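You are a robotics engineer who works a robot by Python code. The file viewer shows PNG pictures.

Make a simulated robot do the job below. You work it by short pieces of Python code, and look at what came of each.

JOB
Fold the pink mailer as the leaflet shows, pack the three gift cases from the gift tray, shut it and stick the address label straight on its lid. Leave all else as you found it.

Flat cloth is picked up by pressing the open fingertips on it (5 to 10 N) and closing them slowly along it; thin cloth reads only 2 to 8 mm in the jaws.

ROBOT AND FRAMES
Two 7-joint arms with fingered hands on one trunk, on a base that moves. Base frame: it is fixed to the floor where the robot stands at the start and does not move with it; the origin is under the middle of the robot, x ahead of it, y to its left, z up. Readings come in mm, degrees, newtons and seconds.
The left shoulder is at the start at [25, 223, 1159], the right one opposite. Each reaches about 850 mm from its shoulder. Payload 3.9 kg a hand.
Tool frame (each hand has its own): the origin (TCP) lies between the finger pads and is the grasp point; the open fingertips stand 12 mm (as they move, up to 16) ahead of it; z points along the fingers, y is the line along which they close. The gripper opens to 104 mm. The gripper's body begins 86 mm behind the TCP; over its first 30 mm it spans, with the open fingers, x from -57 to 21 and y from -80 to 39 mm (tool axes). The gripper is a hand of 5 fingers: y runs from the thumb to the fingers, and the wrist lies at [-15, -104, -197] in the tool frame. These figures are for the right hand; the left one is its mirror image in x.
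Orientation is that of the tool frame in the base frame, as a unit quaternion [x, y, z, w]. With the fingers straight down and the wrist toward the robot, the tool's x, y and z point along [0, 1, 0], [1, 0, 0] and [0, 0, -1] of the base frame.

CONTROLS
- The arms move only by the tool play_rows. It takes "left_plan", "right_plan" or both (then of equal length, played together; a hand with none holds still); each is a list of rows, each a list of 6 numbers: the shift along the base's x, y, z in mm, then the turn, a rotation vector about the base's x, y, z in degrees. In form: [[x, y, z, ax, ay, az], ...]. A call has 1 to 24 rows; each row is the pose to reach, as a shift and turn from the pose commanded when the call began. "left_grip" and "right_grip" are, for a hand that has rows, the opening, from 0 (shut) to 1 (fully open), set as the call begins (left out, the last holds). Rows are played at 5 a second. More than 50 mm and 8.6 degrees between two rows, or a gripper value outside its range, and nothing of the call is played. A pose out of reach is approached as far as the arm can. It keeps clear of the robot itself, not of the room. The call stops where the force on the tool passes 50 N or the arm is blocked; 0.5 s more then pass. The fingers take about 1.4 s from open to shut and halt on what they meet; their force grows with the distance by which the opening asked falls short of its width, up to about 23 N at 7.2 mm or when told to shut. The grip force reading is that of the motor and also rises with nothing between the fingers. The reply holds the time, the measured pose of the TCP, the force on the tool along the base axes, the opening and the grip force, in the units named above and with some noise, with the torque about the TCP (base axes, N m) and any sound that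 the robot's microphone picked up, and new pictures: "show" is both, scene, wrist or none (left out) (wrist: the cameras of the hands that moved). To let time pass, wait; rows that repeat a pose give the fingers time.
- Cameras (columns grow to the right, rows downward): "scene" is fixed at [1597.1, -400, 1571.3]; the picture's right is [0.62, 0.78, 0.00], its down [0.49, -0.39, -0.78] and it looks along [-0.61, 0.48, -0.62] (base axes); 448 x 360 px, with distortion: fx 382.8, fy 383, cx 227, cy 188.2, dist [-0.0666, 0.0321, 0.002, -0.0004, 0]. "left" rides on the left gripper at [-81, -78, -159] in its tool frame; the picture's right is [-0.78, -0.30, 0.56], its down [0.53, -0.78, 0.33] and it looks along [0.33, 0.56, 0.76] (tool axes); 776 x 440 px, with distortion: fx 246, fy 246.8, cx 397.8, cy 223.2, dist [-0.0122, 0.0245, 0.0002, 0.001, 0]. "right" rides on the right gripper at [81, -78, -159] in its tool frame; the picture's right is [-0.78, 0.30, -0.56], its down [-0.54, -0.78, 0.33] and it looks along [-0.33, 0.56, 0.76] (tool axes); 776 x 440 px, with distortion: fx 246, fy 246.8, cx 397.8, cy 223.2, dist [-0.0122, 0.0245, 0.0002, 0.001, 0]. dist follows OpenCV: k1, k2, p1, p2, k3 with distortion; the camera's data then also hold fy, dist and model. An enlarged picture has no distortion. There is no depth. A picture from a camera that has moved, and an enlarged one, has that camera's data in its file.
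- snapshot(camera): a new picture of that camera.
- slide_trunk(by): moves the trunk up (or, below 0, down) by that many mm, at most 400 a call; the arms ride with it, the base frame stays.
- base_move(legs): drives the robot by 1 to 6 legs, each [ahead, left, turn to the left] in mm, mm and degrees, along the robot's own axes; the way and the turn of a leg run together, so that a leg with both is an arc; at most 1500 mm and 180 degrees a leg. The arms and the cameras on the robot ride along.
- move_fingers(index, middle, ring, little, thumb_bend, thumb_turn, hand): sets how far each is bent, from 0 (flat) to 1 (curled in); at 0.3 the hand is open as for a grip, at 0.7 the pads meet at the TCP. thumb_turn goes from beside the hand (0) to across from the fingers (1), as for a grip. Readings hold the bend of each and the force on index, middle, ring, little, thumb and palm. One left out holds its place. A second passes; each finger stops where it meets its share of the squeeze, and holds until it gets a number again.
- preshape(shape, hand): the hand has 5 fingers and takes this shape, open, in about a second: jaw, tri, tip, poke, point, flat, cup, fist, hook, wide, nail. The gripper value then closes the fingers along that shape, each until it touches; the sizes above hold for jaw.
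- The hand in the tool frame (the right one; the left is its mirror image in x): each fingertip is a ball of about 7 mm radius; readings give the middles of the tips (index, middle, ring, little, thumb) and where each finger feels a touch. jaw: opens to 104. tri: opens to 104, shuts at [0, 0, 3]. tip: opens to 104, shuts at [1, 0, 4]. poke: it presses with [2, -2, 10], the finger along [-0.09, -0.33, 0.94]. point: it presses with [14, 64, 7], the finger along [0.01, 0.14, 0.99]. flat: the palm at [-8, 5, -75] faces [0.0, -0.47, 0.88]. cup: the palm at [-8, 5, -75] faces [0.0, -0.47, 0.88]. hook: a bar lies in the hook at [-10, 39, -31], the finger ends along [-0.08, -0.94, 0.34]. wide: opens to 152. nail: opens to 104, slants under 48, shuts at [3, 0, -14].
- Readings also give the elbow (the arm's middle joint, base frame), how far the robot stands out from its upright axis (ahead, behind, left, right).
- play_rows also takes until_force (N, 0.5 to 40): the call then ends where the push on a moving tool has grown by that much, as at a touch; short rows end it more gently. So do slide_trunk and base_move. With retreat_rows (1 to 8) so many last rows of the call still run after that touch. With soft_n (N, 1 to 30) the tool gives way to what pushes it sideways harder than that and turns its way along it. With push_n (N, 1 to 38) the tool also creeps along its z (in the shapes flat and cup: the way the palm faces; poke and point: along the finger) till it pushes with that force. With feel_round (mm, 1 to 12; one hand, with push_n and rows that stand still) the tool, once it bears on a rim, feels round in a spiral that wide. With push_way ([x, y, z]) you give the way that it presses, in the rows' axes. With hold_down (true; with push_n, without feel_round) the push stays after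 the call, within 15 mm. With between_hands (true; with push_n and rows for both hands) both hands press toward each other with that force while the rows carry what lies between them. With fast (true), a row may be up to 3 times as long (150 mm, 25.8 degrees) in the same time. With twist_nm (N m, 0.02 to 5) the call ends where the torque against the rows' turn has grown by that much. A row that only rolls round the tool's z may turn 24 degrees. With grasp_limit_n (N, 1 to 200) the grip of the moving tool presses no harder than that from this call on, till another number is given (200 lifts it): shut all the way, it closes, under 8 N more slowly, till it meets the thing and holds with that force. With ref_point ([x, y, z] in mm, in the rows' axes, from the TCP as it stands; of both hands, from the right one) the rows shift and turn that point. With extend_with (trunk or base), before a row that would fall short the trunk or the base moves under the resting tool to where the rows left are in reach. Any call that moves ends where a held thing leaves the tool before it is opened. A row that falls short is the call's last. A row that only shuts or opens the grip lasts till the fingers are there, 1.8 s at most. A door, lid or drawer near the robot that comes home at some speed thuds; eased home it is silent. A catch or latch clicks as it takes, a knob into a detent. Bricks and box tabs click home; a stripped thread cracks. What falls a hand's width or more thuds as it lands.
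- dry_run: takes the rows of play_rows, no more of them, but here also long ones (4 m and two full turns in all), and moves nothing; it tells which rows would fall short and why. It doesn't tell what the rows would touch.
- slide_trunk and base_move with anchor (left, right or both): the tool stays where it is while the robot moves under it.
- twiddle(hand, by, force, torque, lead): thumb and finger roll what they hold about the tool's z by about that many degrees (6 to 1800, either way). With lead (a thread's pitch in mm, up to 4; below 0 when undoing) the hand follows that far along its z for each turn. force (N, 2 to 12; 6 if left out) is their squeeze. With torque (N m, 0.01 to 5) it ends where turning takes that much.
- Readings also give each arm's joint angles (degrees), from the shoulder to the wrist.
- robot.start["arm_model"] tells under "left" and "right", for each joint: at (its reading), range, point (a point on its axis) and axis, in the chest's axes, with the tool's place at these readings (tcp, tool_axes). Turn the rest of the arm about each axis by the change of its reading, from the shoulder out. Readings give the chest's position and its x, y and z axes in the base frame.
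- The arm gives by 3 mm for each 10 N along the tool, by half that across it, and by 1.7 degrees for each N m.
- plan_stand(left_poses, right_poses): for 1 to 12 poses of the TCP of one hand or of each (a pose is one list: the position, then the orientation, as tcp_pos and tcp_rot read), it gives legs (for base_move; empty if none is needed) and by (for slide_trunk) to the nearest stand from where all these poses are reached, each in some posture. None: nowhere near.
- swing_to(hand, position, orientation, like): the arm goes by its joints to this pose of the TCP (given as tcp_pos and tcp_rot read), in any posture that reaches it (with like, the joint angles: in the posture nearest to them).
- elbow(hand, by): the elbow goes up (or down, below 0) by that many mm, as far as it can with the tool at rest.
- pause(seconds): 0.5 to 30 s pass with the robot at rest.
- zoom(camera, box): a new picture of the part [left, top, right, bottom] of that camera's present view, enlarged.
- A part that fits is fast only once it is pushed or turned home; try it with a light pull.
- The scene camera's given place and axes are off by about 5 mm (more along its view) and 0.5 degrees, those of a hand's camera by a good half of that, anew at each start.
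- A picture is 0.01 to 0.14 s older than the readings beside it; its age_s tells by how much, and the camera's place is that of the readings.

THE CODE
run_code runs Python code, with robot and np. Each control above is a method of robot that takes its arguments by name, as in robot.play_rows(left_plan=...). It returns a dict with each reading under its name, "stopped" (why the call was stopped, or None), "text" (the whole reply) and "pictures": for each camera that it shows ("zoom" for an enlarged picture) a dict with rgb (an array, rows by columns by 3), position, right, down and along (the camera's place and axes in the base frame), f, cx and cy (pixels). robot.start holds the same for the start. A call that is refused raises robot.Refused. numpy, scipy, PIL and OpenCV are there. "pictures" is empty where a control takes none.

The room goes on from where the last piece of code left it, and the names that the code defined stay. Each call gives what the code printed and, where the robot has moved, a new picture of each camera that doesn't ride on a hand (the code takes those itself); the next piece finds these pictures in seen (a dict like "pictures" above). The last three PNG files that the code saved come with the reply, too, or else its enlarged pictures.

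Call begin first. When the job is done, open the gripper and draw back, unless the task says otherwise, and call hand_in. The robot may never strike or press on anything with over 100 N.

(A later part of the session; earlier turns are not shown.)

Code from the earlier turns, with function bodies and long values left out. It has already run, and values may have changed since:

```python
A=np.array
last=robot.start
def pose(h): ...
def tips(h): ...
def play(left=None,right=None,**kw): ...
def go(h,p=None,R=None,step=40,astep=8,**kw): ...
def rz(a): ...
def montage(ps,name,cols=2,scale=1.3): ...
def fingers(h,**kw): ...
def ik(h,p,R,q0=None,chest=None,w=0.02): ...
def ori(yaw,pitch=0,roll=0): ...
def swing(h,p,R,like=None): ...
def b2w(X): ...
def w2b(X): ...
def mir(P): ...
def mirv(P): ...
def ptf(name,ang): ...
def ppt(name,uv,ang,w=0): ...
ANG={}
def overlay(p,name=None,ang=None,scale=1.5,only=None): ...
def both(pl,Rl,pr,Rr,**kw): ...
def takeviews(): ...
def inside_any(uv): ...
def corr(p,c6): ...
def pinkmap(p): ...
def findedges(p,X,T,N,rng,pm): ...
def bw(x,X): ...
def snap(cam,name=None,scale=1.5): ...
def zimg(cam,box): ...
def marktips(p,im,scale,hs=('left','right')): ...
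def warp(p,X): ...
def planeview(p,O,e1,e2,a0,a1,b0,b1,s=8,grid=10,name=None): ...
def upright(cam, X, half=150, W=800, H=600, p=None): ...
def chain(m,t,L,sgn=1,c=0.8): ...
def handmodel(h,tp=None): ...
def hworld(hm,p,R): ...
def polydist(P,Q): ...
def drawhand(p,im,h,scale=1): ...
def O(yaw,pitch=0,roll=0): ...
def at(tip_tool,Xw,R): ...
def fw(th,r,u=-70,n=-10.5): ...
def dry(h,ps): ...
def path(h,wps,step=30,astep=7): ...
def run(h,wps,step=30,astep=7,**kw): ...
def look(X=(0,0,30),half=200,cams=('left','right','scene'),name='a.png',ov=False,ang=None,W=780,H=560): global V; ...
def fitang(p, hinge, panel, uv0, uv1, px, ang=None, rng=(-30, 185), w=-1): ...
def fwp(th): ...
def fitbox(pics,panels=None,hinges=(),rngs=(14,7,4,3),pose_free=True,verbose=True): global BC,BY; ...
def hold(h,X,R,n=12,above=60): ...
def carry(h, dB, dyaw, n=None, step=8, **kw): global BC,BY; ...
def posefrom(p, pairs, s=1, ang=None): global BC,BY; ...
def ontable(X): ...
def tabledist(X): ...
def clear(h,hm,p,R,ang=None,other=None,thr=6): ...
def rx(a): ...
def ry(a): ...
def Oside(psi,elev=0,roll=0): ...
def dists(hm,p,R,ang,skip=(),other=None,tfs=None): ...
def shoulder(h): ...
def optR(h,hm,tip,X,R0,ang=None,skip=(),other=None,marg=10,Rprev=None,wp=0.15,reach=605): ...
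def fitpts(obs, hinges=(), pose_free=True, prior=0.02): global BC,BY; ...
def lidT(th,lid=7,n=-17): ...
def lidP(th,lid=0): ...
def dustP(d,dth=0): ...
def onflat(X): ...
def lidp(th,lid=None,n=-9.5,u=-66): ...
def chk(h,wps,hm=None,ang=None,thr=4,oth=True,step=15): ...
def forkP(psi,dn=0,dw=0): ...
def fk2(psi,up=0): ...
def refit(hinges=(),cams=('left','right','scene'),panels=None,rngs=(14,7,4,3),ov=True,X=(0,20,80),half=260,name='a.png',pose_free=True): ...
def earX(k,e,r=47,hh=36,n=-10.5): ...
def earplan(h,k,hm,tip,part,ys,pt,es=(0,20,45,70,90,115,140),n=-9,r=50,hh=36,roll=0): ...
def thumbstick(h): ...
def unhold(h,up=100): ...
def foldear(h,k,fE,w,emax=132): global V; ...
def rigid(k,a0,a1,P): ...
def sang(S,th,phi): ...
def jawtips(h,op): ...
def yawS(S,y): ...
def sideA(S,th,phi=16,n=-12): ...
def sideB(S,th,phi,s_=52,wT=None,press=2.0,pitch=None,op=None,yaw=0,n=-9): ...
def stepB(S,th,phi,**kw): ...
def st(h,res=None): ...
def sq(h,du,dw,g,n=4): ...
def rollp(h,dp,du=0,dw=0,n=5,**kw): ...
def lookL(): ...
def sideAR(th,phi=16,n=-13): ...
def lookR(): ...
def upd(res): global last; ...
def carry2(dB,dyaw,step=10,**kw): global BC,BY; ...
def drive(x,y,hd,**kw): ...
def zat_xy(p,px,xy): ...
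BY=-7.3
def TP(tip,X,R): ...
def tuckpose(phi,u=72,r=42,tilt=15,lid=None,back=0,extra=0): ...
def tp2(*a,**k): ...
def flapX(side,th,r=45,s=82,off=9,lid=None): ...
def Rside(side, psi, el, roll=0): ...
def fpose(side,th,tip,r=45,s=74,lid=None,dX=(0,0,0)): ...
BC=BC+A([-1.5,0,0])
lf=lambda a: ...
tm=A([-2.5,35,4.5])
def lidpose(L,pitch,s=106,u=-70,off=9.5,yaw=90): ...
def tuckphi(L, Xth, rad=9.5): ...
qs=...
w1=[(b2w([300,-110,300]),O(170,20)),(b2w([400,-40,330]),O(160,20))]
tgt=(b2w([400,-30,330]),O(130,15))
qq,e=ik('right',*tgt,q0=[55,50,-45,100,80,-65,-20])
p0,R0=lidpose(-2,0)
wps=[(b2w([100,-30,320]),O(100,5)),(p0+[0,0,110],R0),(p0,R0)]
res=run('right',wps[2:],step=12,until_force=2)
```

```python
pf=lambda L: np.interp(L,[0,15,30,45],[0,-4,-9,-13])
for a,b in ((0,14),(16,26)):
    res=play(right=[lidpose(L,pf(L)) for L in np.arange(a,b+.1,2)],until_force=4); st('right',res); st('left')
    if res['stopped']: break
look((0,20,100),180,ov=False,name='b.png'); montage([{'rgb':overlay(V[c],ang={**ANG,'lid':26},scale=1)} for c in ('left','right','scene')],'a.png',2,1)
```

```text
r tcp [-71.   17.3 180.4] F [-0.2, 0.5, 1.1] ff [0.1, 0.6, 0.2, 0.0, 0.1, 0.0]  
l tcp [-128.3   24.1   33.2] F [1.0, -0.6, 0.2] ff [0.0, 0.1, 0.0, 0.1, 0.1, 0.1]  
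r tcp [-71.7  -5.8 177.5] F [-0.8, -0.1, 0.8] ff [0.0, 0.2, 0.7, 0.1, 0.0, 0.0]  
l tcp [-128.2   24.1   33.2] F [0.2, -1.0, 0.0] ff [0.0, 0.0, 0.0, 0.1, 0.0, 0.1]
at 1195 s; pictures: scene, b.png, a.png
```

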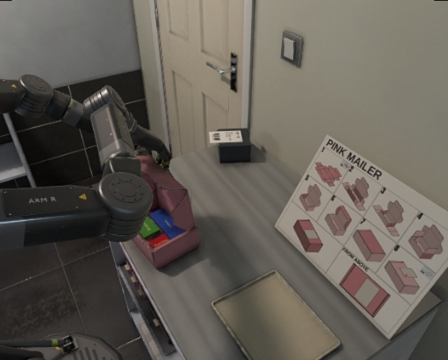

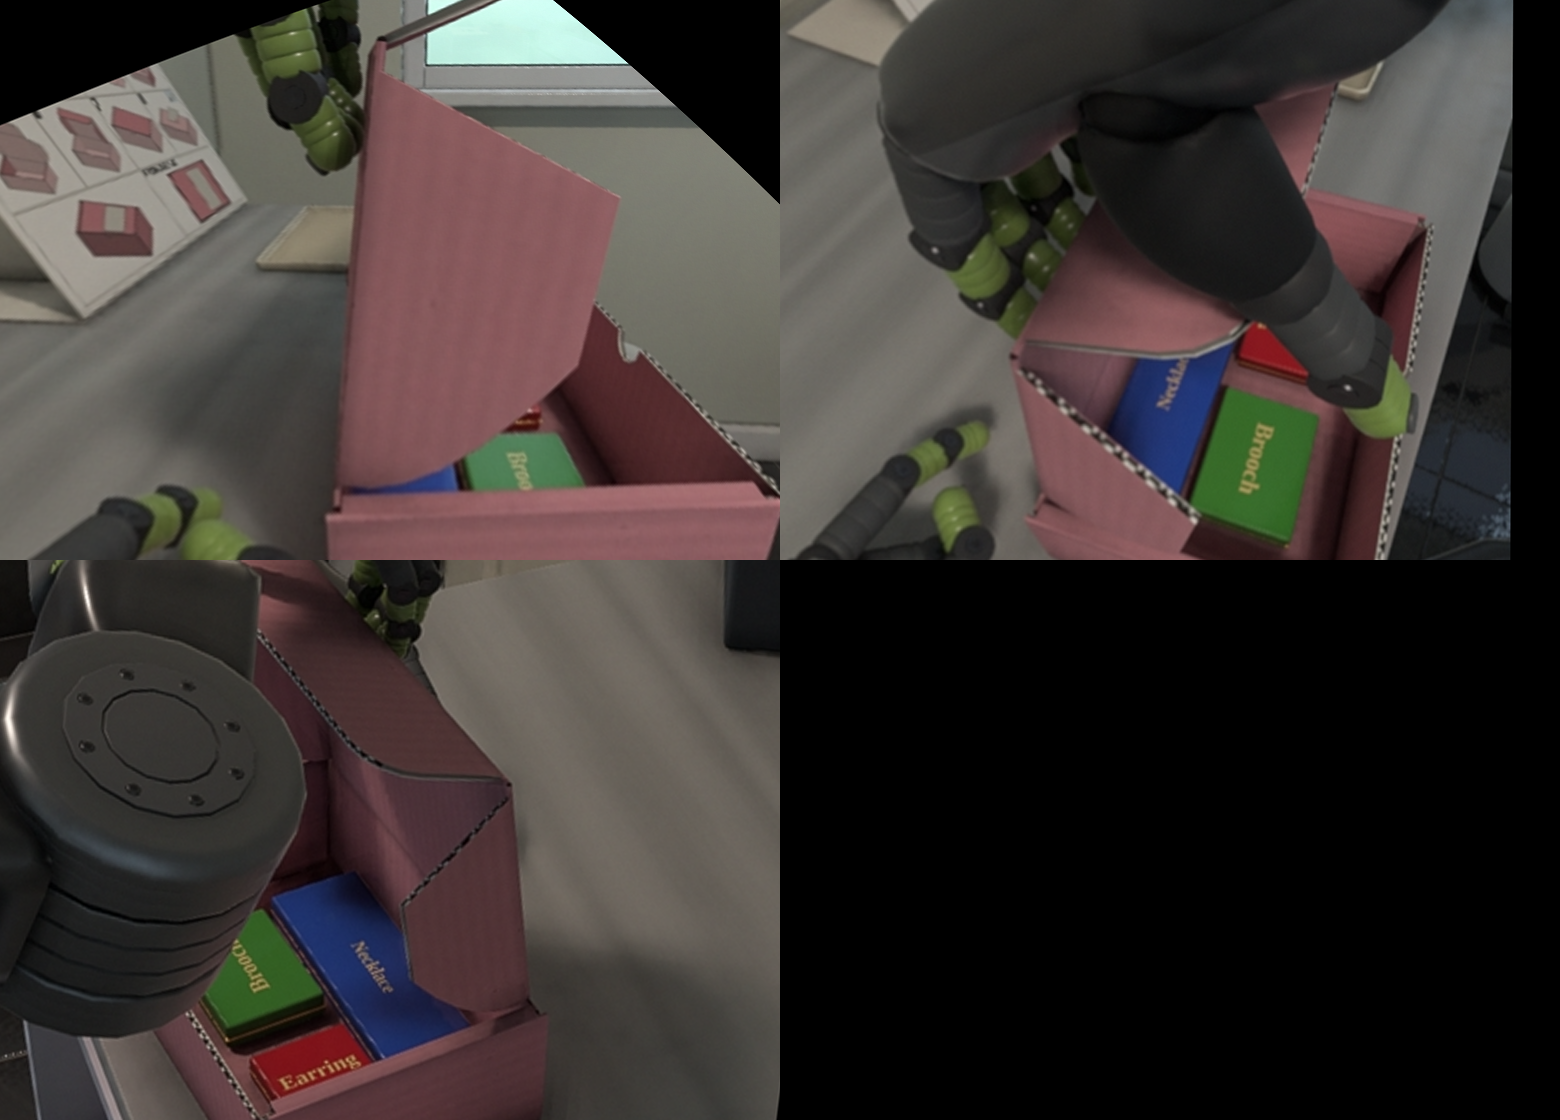

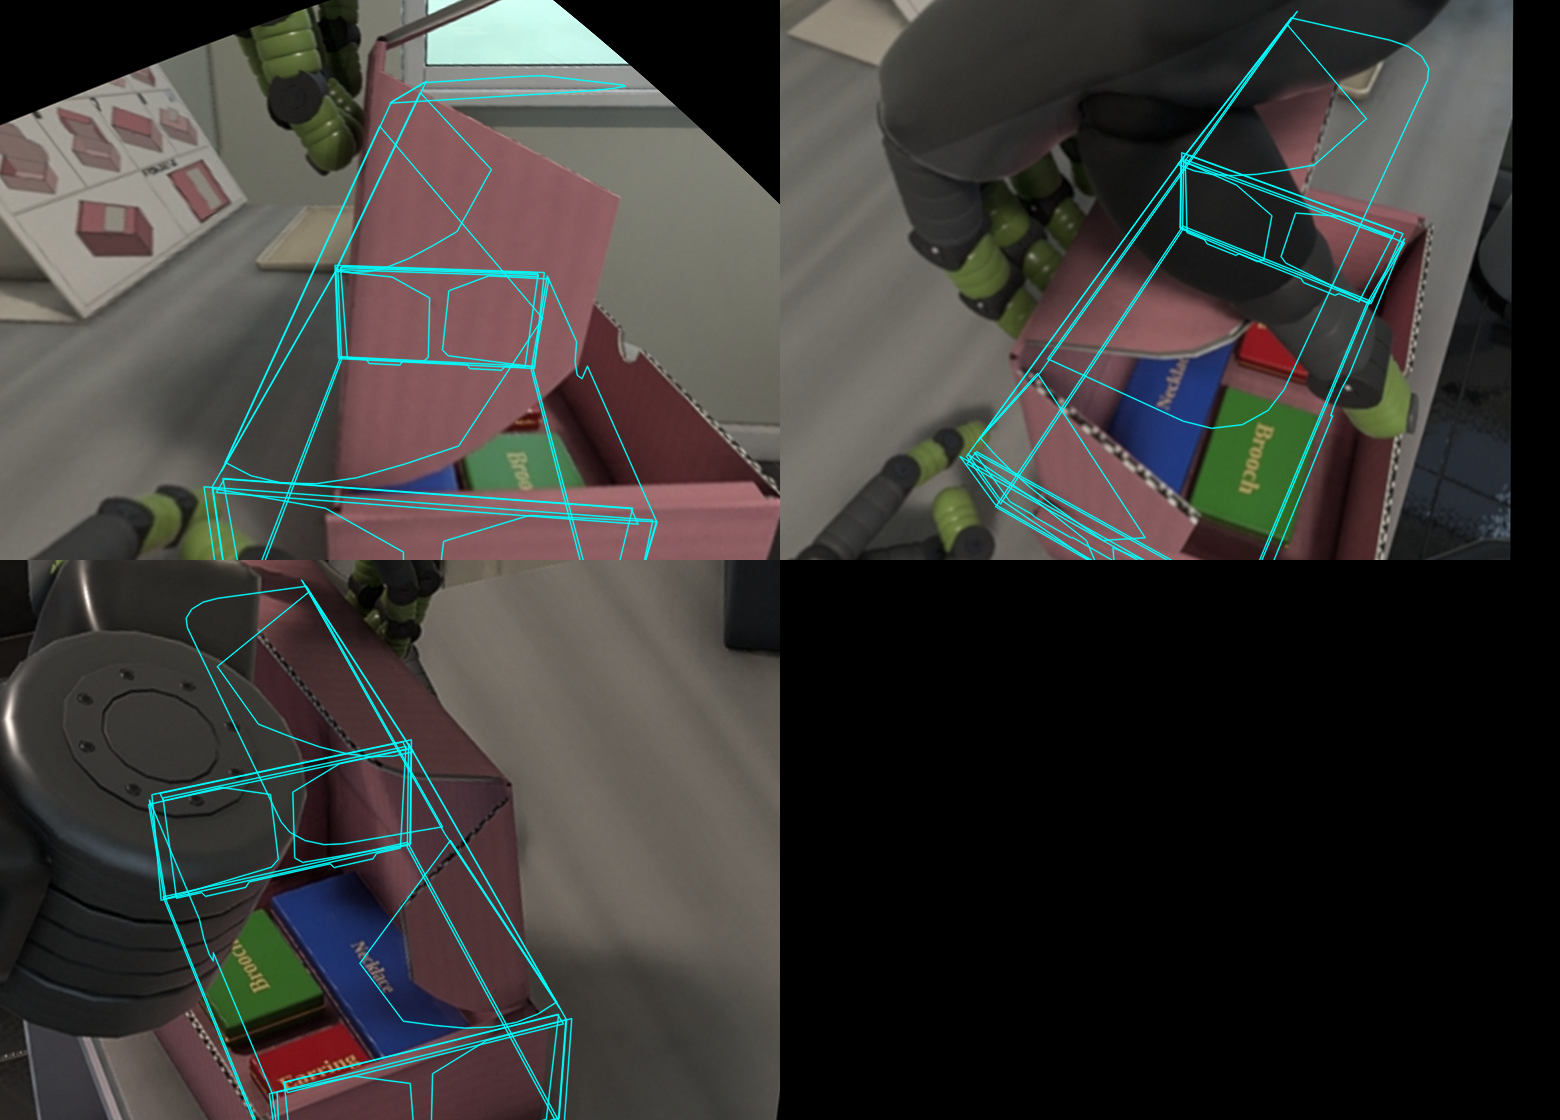

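```python
p,R=pose('right')
run('right',[(p+rz(BY).apply([0,22,5]),R),(p+rz(BY).apply([0,25,100]),O(90,0))],step=10)
fingers('right',thumb_bend=0.62)
run('right',[(b2w([-40,-60,300]),O(90,10))]); upd(robot.pause(seconds=1)); print(last['right_fingertips'])
look((0,0,100),200,ov=False,name='b.png')
```

```text
[[5.5, 35.1, 4.9], [-11.0, 35.1, 4.0], [-26.8, 36.3, 0.5], [-43.0, 37.7, -11.8], [1.9, -19.2, 3.2]]
at 1202 s; pictures: scene, b.png
```

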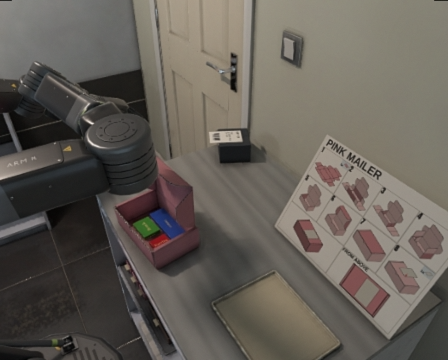

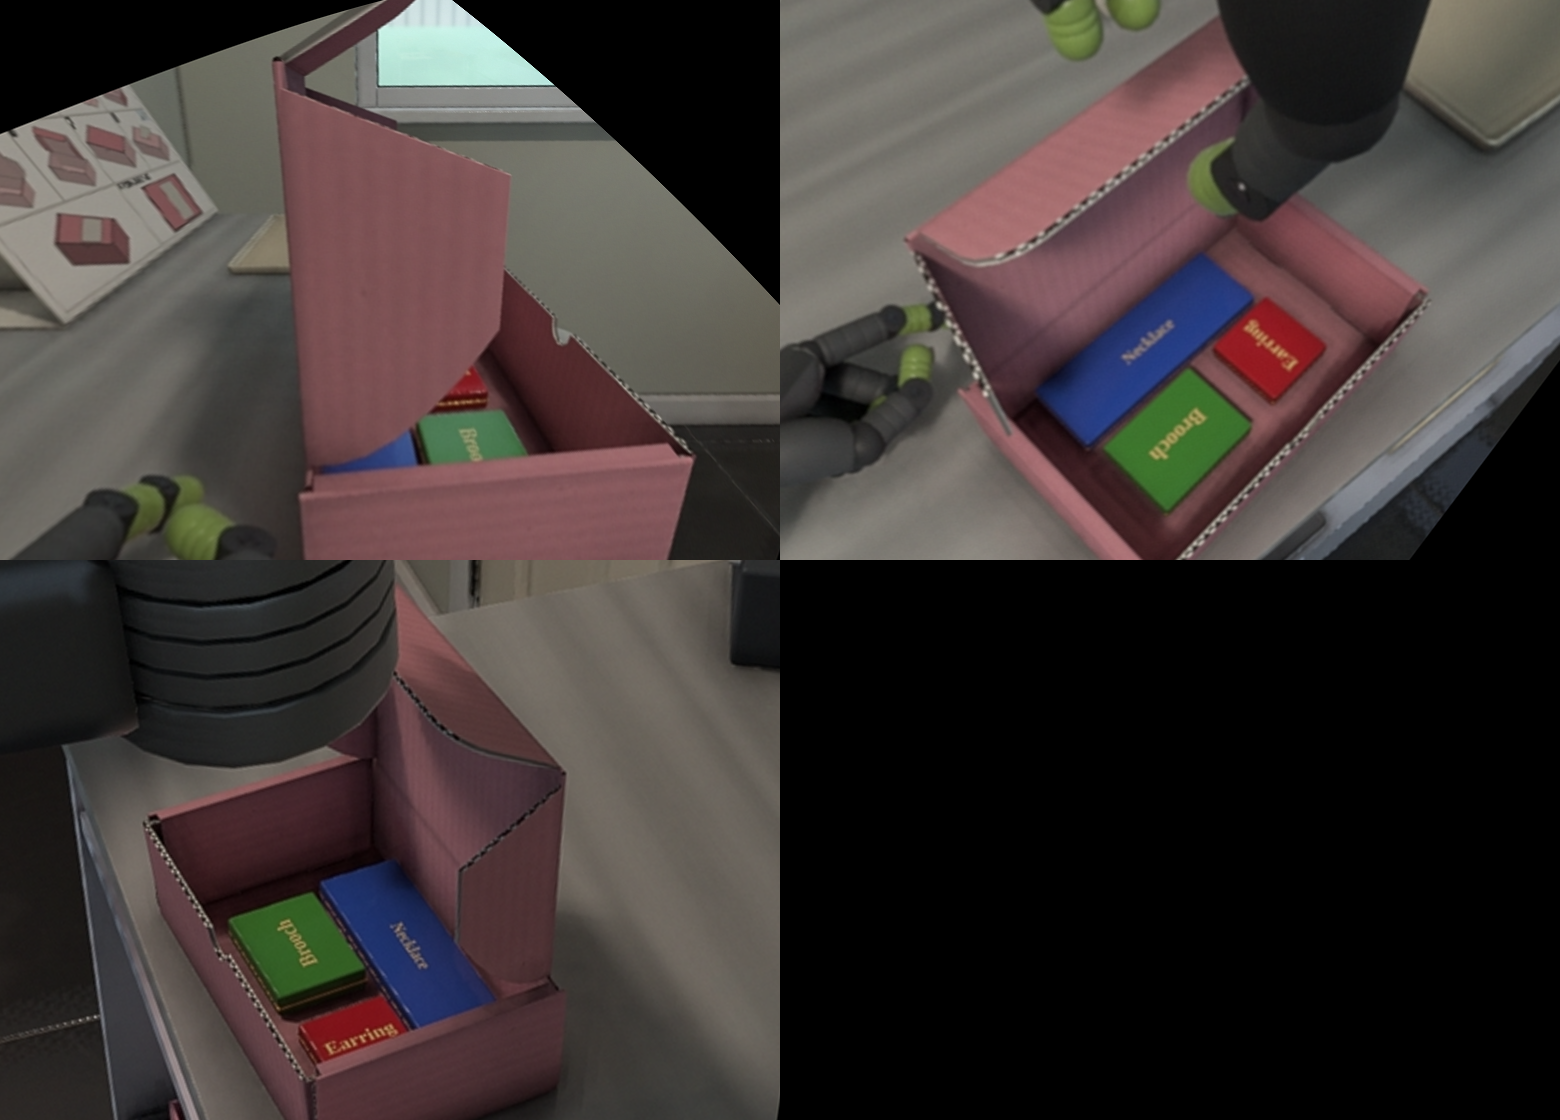

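```python
BC0,BY0=BC.copy(),BY
L,R_,S_=V['left'],V['right'],V['scene']
obs=[(L,(279,60),'lid',(-97.3,265.3)),(R_,(130,238),'lid',(-97.3,265.3)),(S_,(562,212),'lid',(97.3,265.3)),
(L,(510,175),'dL',(-156.8,237)),(L,(499,330),'dL',(-156.8,193)),(S_,(459,309),'dR',(156.8,237)),
(S_,(146,263),'front',(-105,-134.7)),(L,(688,452),'front',(-105,-134.7)),(S_,(309,521),'front',(105,-134.7)),(R_,(649,298),'front',(105,-134.7)),
(S_,(374,197),'back',(-104,135.5)),(L,(308,466),'back',(-104,135.5)),(R_,(187,389),'back',(-104,135.5)),(S_,(553,419),'back',(104,135.5))]
fitpts(obs,hinges=('lid','dL','dR'),prior=0.02)
montage([{'rgb':overlay(V[c],scale=1)} for c in ('left','right','scene')],'a.png',2,1)
print(w2b(tips('left')[[0,4]]), b2w([-107,-70,0]))
```

```text
res [1.5 1.1 1.6 1.5 1.1 0.2 0.5 1.2 1.  2.2 1.7 6.2 2.8 4.2] [879.5 -84.3 793.6] 0.9 {'lid': -0.0, 'dL': 75.0, 'dR': 79.9}
[[ -78.7  114.5   45.1]
 [-114.   101.3   63.1]] [ 773.6 -156.   793.6]
at 1202 s; pictures: a.png
```

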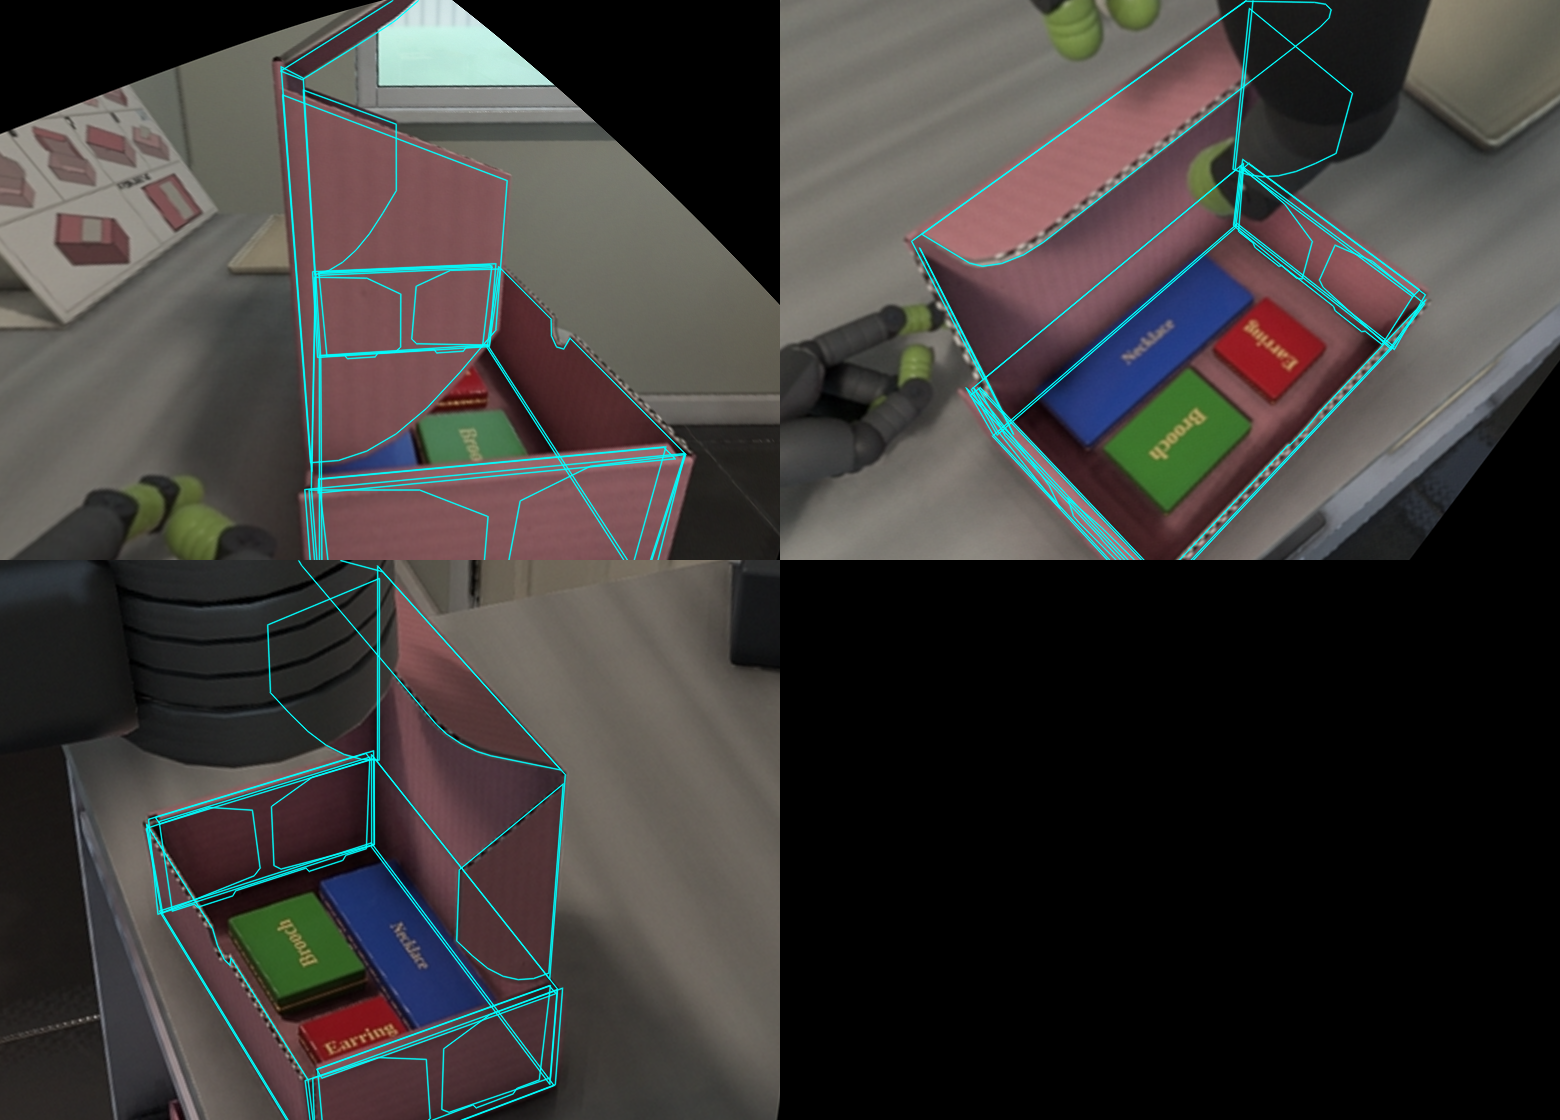

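```python
Rq=ori(90-5,27); X0=b2w([-62,-70-7-10,42]); dv=rz(-6).apply([0,1,0])
wps=[(at(tm,X0+[0,-25,120],Rq),Rq),(at(tm,X0,Rq),Rq)]
chk('right',wps,thr=5)
run('right',wps,step=25)
res=go('right',at(tm,X0+dv*42,Rq),Rq,step=4,until_force=2); st('right',res); st('left')
upd(robot.pause(seconds=0.5))
BC=A([881,-62.,793.6]); BY=-7
look((0,0,100),200,ov=True,name='b.png')
```

```text
21 / 22 [ -67.9 -119.8   30.1] middleM/front:4 middle/front:4
every row is in reach
r tcp [-63.2 -79.4  30.9] F [-0.3, -0.4, 0.1] ff [0.0, 0.7, 0.0, 0.0, 0.0, 0.0] stopped in row 11 (right hand): the force on the tool changed by as much as was asked; the commanded pose now lies on the row's line, as far along as the tool got {'stopped in row 11 (right hand)': "the force on the tool changed by as much as was asked; the commanded pose now lies on the row's line, as far along as the tool got"}
l tcp [-122.6   68.9   33.3] F [-0.9, 1.4, -0.5] ff [1.1, 0.0, 0.0, 0.0, 0.0, 0.1]
at 1209 s; pictures: scene, b.png
```

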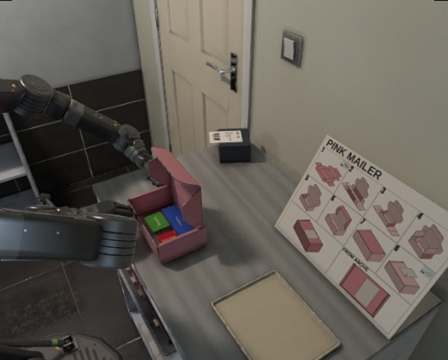

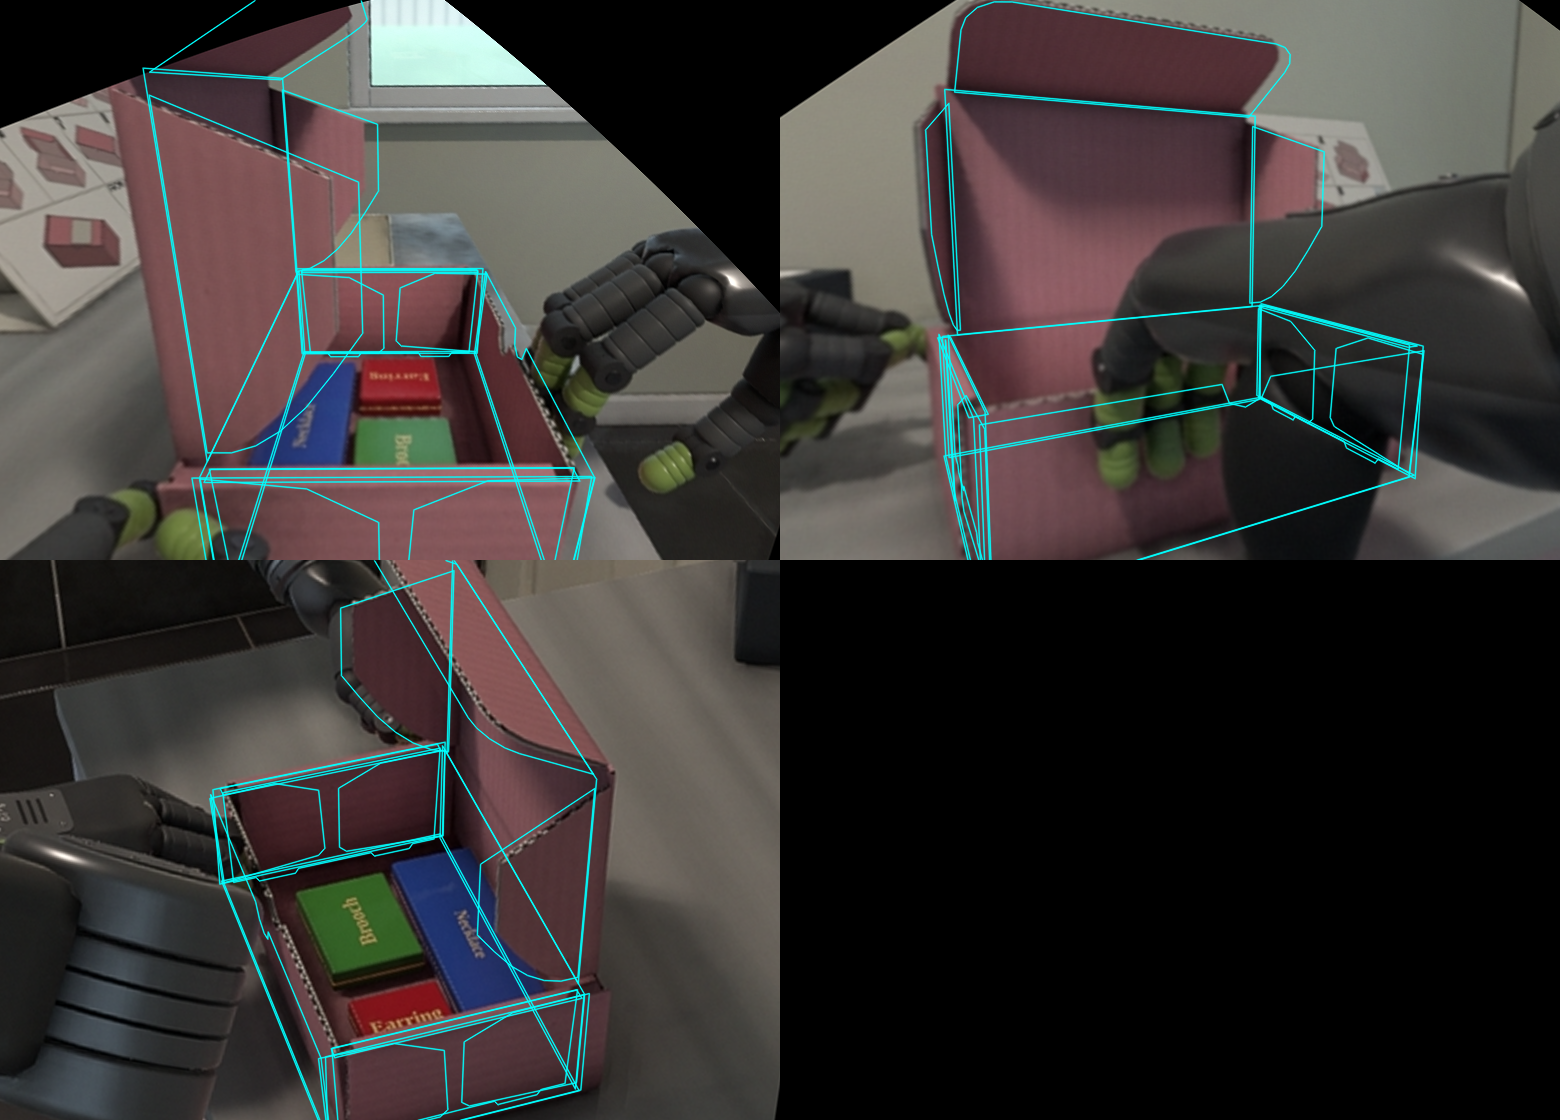

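```python
p,R=pose('right'); run('right',[(p-dv*20+[0,0,10],R),(p-dv*25+[0,0,130],R),(b2w([-40,-60,290]),O(90,10))],step=25); upd(robot.pause(seconds=0.7)); st('left')
look((0,0,100),200,ov=False,name='b.png')
```

```text
l tcp [-128.8   31.    33.3] F [0.3, 0.1, -0.3] ff [0.0, 0.0, 0.0, 0.1, 0.1, 0.0]
at 1213 s; pictures: scene, b.png
```

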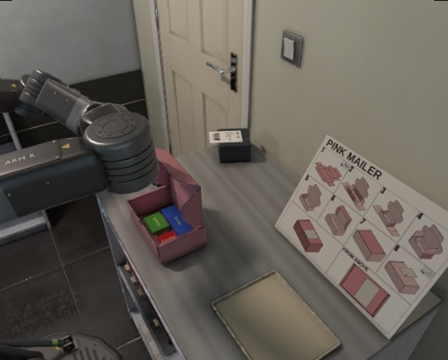

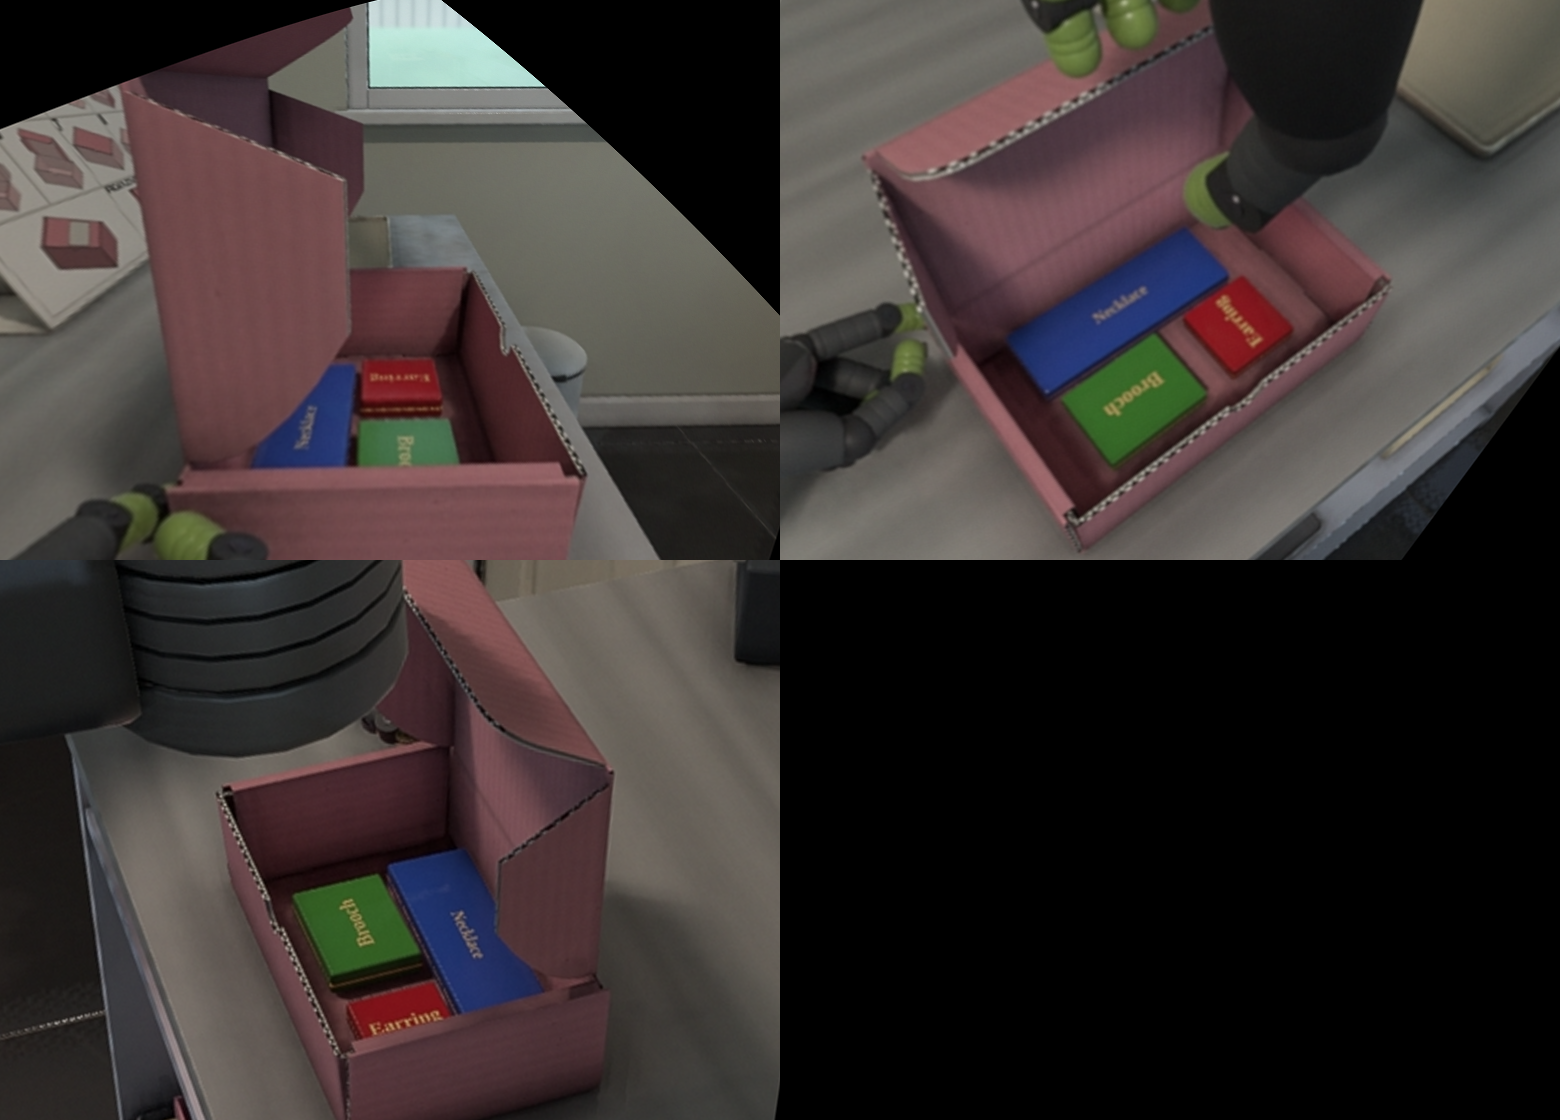

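```python
L,R_,S_=V['left'],V['right'],V['scene']
obs=[(R_,(89,157),'lid',(-97.3,265.3)),(S_,(610,210),'lid',(97.3,265.3)),(L,(268,76),'lid',(97.3,265.3)),
(L,(345,179),'dL',(-156.8,237)),(L,(350,332),'dL',(-156.8,193)),(S_,(499,305),'dR',(156.8,237)),(L,(363,123),'dR',(156.8,237)),
(S_,(220,236),'front',(-105,-134.7)),(L,(581,475),'front',(-105,-134.7)),(R_,(293,524),'front',(-105,-134.7)),(S_,(341,496),'front',(105,-134.7)),(R_,(607,284),'front',(105,-134.7)),(L,(473,271),'front',(105,-134.7)),
(S_,(451,185),'back',(-104,135.5)),(L,(180,476),'back',(-104,135.5)),(S_,(598,419),'back',(104,135.5))]
fitpts(obs,hinges=('lid','dL','dR'),prior=0.02)
montage([{'rgb':overlay(V[c],scale=1)} for c in ('left','right','scene')],'a.png',2,1)
print(w2b(tips('left')[[0,4]]))
tR=A(last['right_fingertips']); tth=tR[4]; hm=handmodel('right'); oth=(handmodel('left'),*pose('left'))
def thpose(L,phi,pitch,r=40,u=-72,off=9.5):
    X=ppt('tuck',[u,265.3+r],{**ANG,'lid':L,'tuck':phi},-off)+[0,0,1.5]; R=O(90,pitch); return at(tth,b2w(X),R),R
def gap(L,p,R):
    Rk,t=ptf('lid',{**ANG,'lid':L}); q=(w2b(p+R.apply(tR[:3]))-[0,0,1.5]-t)@Rk; return np.round(q[:,1]-135.5),np.round(-q[:,2]-9.5)
for L,phi,pt in ((0,61,0),(10,65,0),(21,70,0),(30,78,2),(34,85,3),(37,93,6),(40,101,11),(50,102,22),(60,102,32),(68,102,40)):
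    p,R=thpose(L,phi,pt); print(L,phi,pt,w2b(p+R.apply(tth)),*gap(L,p,R),clear('right',hm,p,R,{'lid':L,'tuck':phi},oth,thr=5))
dry('right',[thpose(*a) for a in ((0,61,0),(30,78,2),(40,101,11),(68,102,40))])
```

```text
res [0.9 1.4 1.2 0.9 0.2 0.9 1.1 1.6 0.8 1.2 0.8 2.2 1.2 1.4 1.5 3.2] [881.5 -54.6 793.6] -5.8 {'lid': 0.5, 'dL': 77.1, 'dR': 77.2}
[[ -90.8   75.8   45.6]
 [-123.3   59.7   63.1]]
0 61 0 [-72.   36.8 226.2] [155. 156. 160.] [15. 15. 16.] thumb/tuck:1
10 65 0 [-72.    8.6 216.1] [144. 145. 148.] [12. 12. 14.] thumb/tuck:1
21 70 0 [-72.  -19.1 198.8] [131. 132. 134.] [ 7.  7. 10.] thumb/tuck:1
30 78 2 [-72.  -38.1 178. ] [120. 121. 123.] [1. 2. 5.] index/lid:3 middle/lid:3 thumb/tuck:1
34 85 3 [-72.  -44.3 165.6] [113. 114. 116.] [-2. -1.  1.] index/lid:0 middle/lid:0 ring/lid:3 thumb/tuck:1
37 93 6 [-72.  -46.9 154.4] [107. 108. 110.] [-3. -3.  0.] index/lid:-2 middle/lid:-1 ring/lid:2 thumb/tuck:1
40 101 11 [-72.  -47.9 143.6] [103. 104. 106.] [-3. -2.  1.] index/lid:-1 middle/lid:-1 ring/lid:2 thumb/tuck:0
50 102 22 [-72.  -58.5 122.1] [103. 104. 106.] [-2. -2.  1.] index/lid:0 middle/lid:0 ring/lid:3 thumb/tuck:0
60 102 32 [-72.  -65.8  99.5] [103. 104. 106.] [-2. -2.  1.] index/lid:0 middle/lid:0 ring/lid:3 thumb/tuck:0
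68 102 40 [-72.  -68.7  80.8] [103. 104. 106.] [-2. -2.  1.] thumb/front:5 index/lid:0 middle/lid:0 ring/lid:3 thumb/tuck:0
every row is in reach
at 1213 s; pictures: scene, a.png
```

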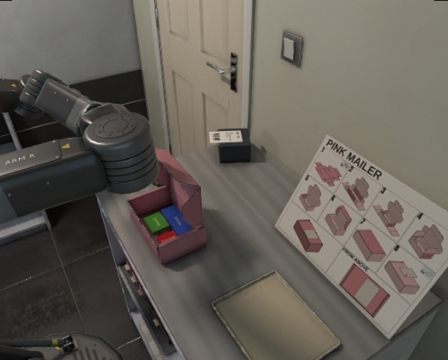

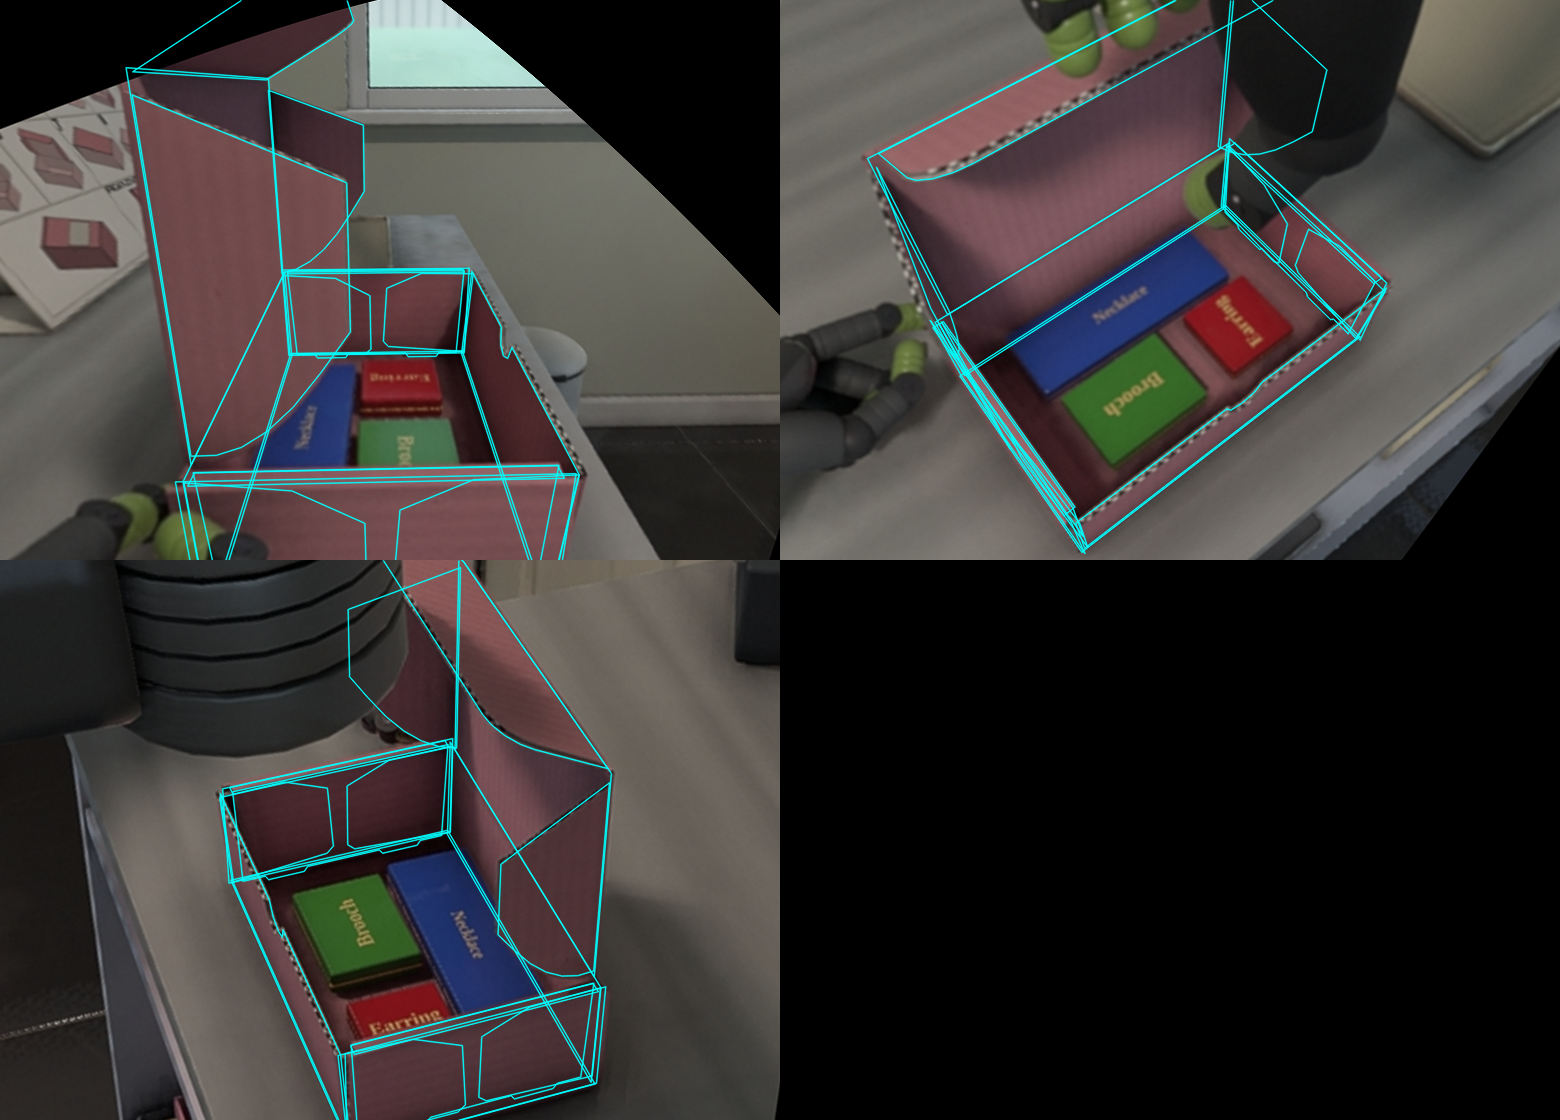

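```python
KP=A([(0,61,0),(10,65,0),(21,70,0),(30,78,2),(34,85,3),(37,93,7),(40,101,12),(50,102,22),(60,102,32),(68,102,40)],float)
def seg(i,j,n=4,r=42): 
    ts=np.linspace(i,j,int(round(abs(j-i)*n))+1)[1:]
    return [thpose(*[np.interp(t,np.arange(len(KP)),KP[:,k]) for k in range(3)],r=r) for t in ts]
p,R=thpose(0,61,0,r=42)
run('right',[(p+[0,0,45],R)]); res=go('right',p+[0,0,2],R,step=8,until_force=2); st('right',res)
res=play(right=seg(0,3,6),until_force=6); st('right',res); st('left')
look((0,10,100),180,ov=False,name='b.png'); montage([{'rgb':overlay(V[c],ang={**ANG,'lid':30,'tuck':78,'dL':86,'dR':86},scale=1)} for c in ('left','right','scene')],'a.png',2,1)
```

```text
r tcp [-69.9  54.1 231.2] F [-1.2, 0.1, 0.3] ff [0.1, 0.0, 0.0, 0.1, 0.1, 0.0]  
r tcp [-68.3  -5.5 199.8] F [0.2, 0.6, 1.9] ff [0.5, 1.1, 0.0, 0.0, 1.0, 0.1] stopped in row 15 (right hand): the force on the tool changed by as much as was asked; the commanded pose now lies on the row's line, as far along as the tool got {'stopped in row 15 (right hand)': "the force on the tool changed by as much as was asked; the commanded pose now lies on the row's line, as far along as the tool got"}
l tcp [-127.1   26.    33.7] F [0.3, 0.1, -0.6] ff [0.1, 0.0, 0.0, 0.1, 0.0, 0.0]
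at 1221 s; pictures: scene, b.png, a.png
```

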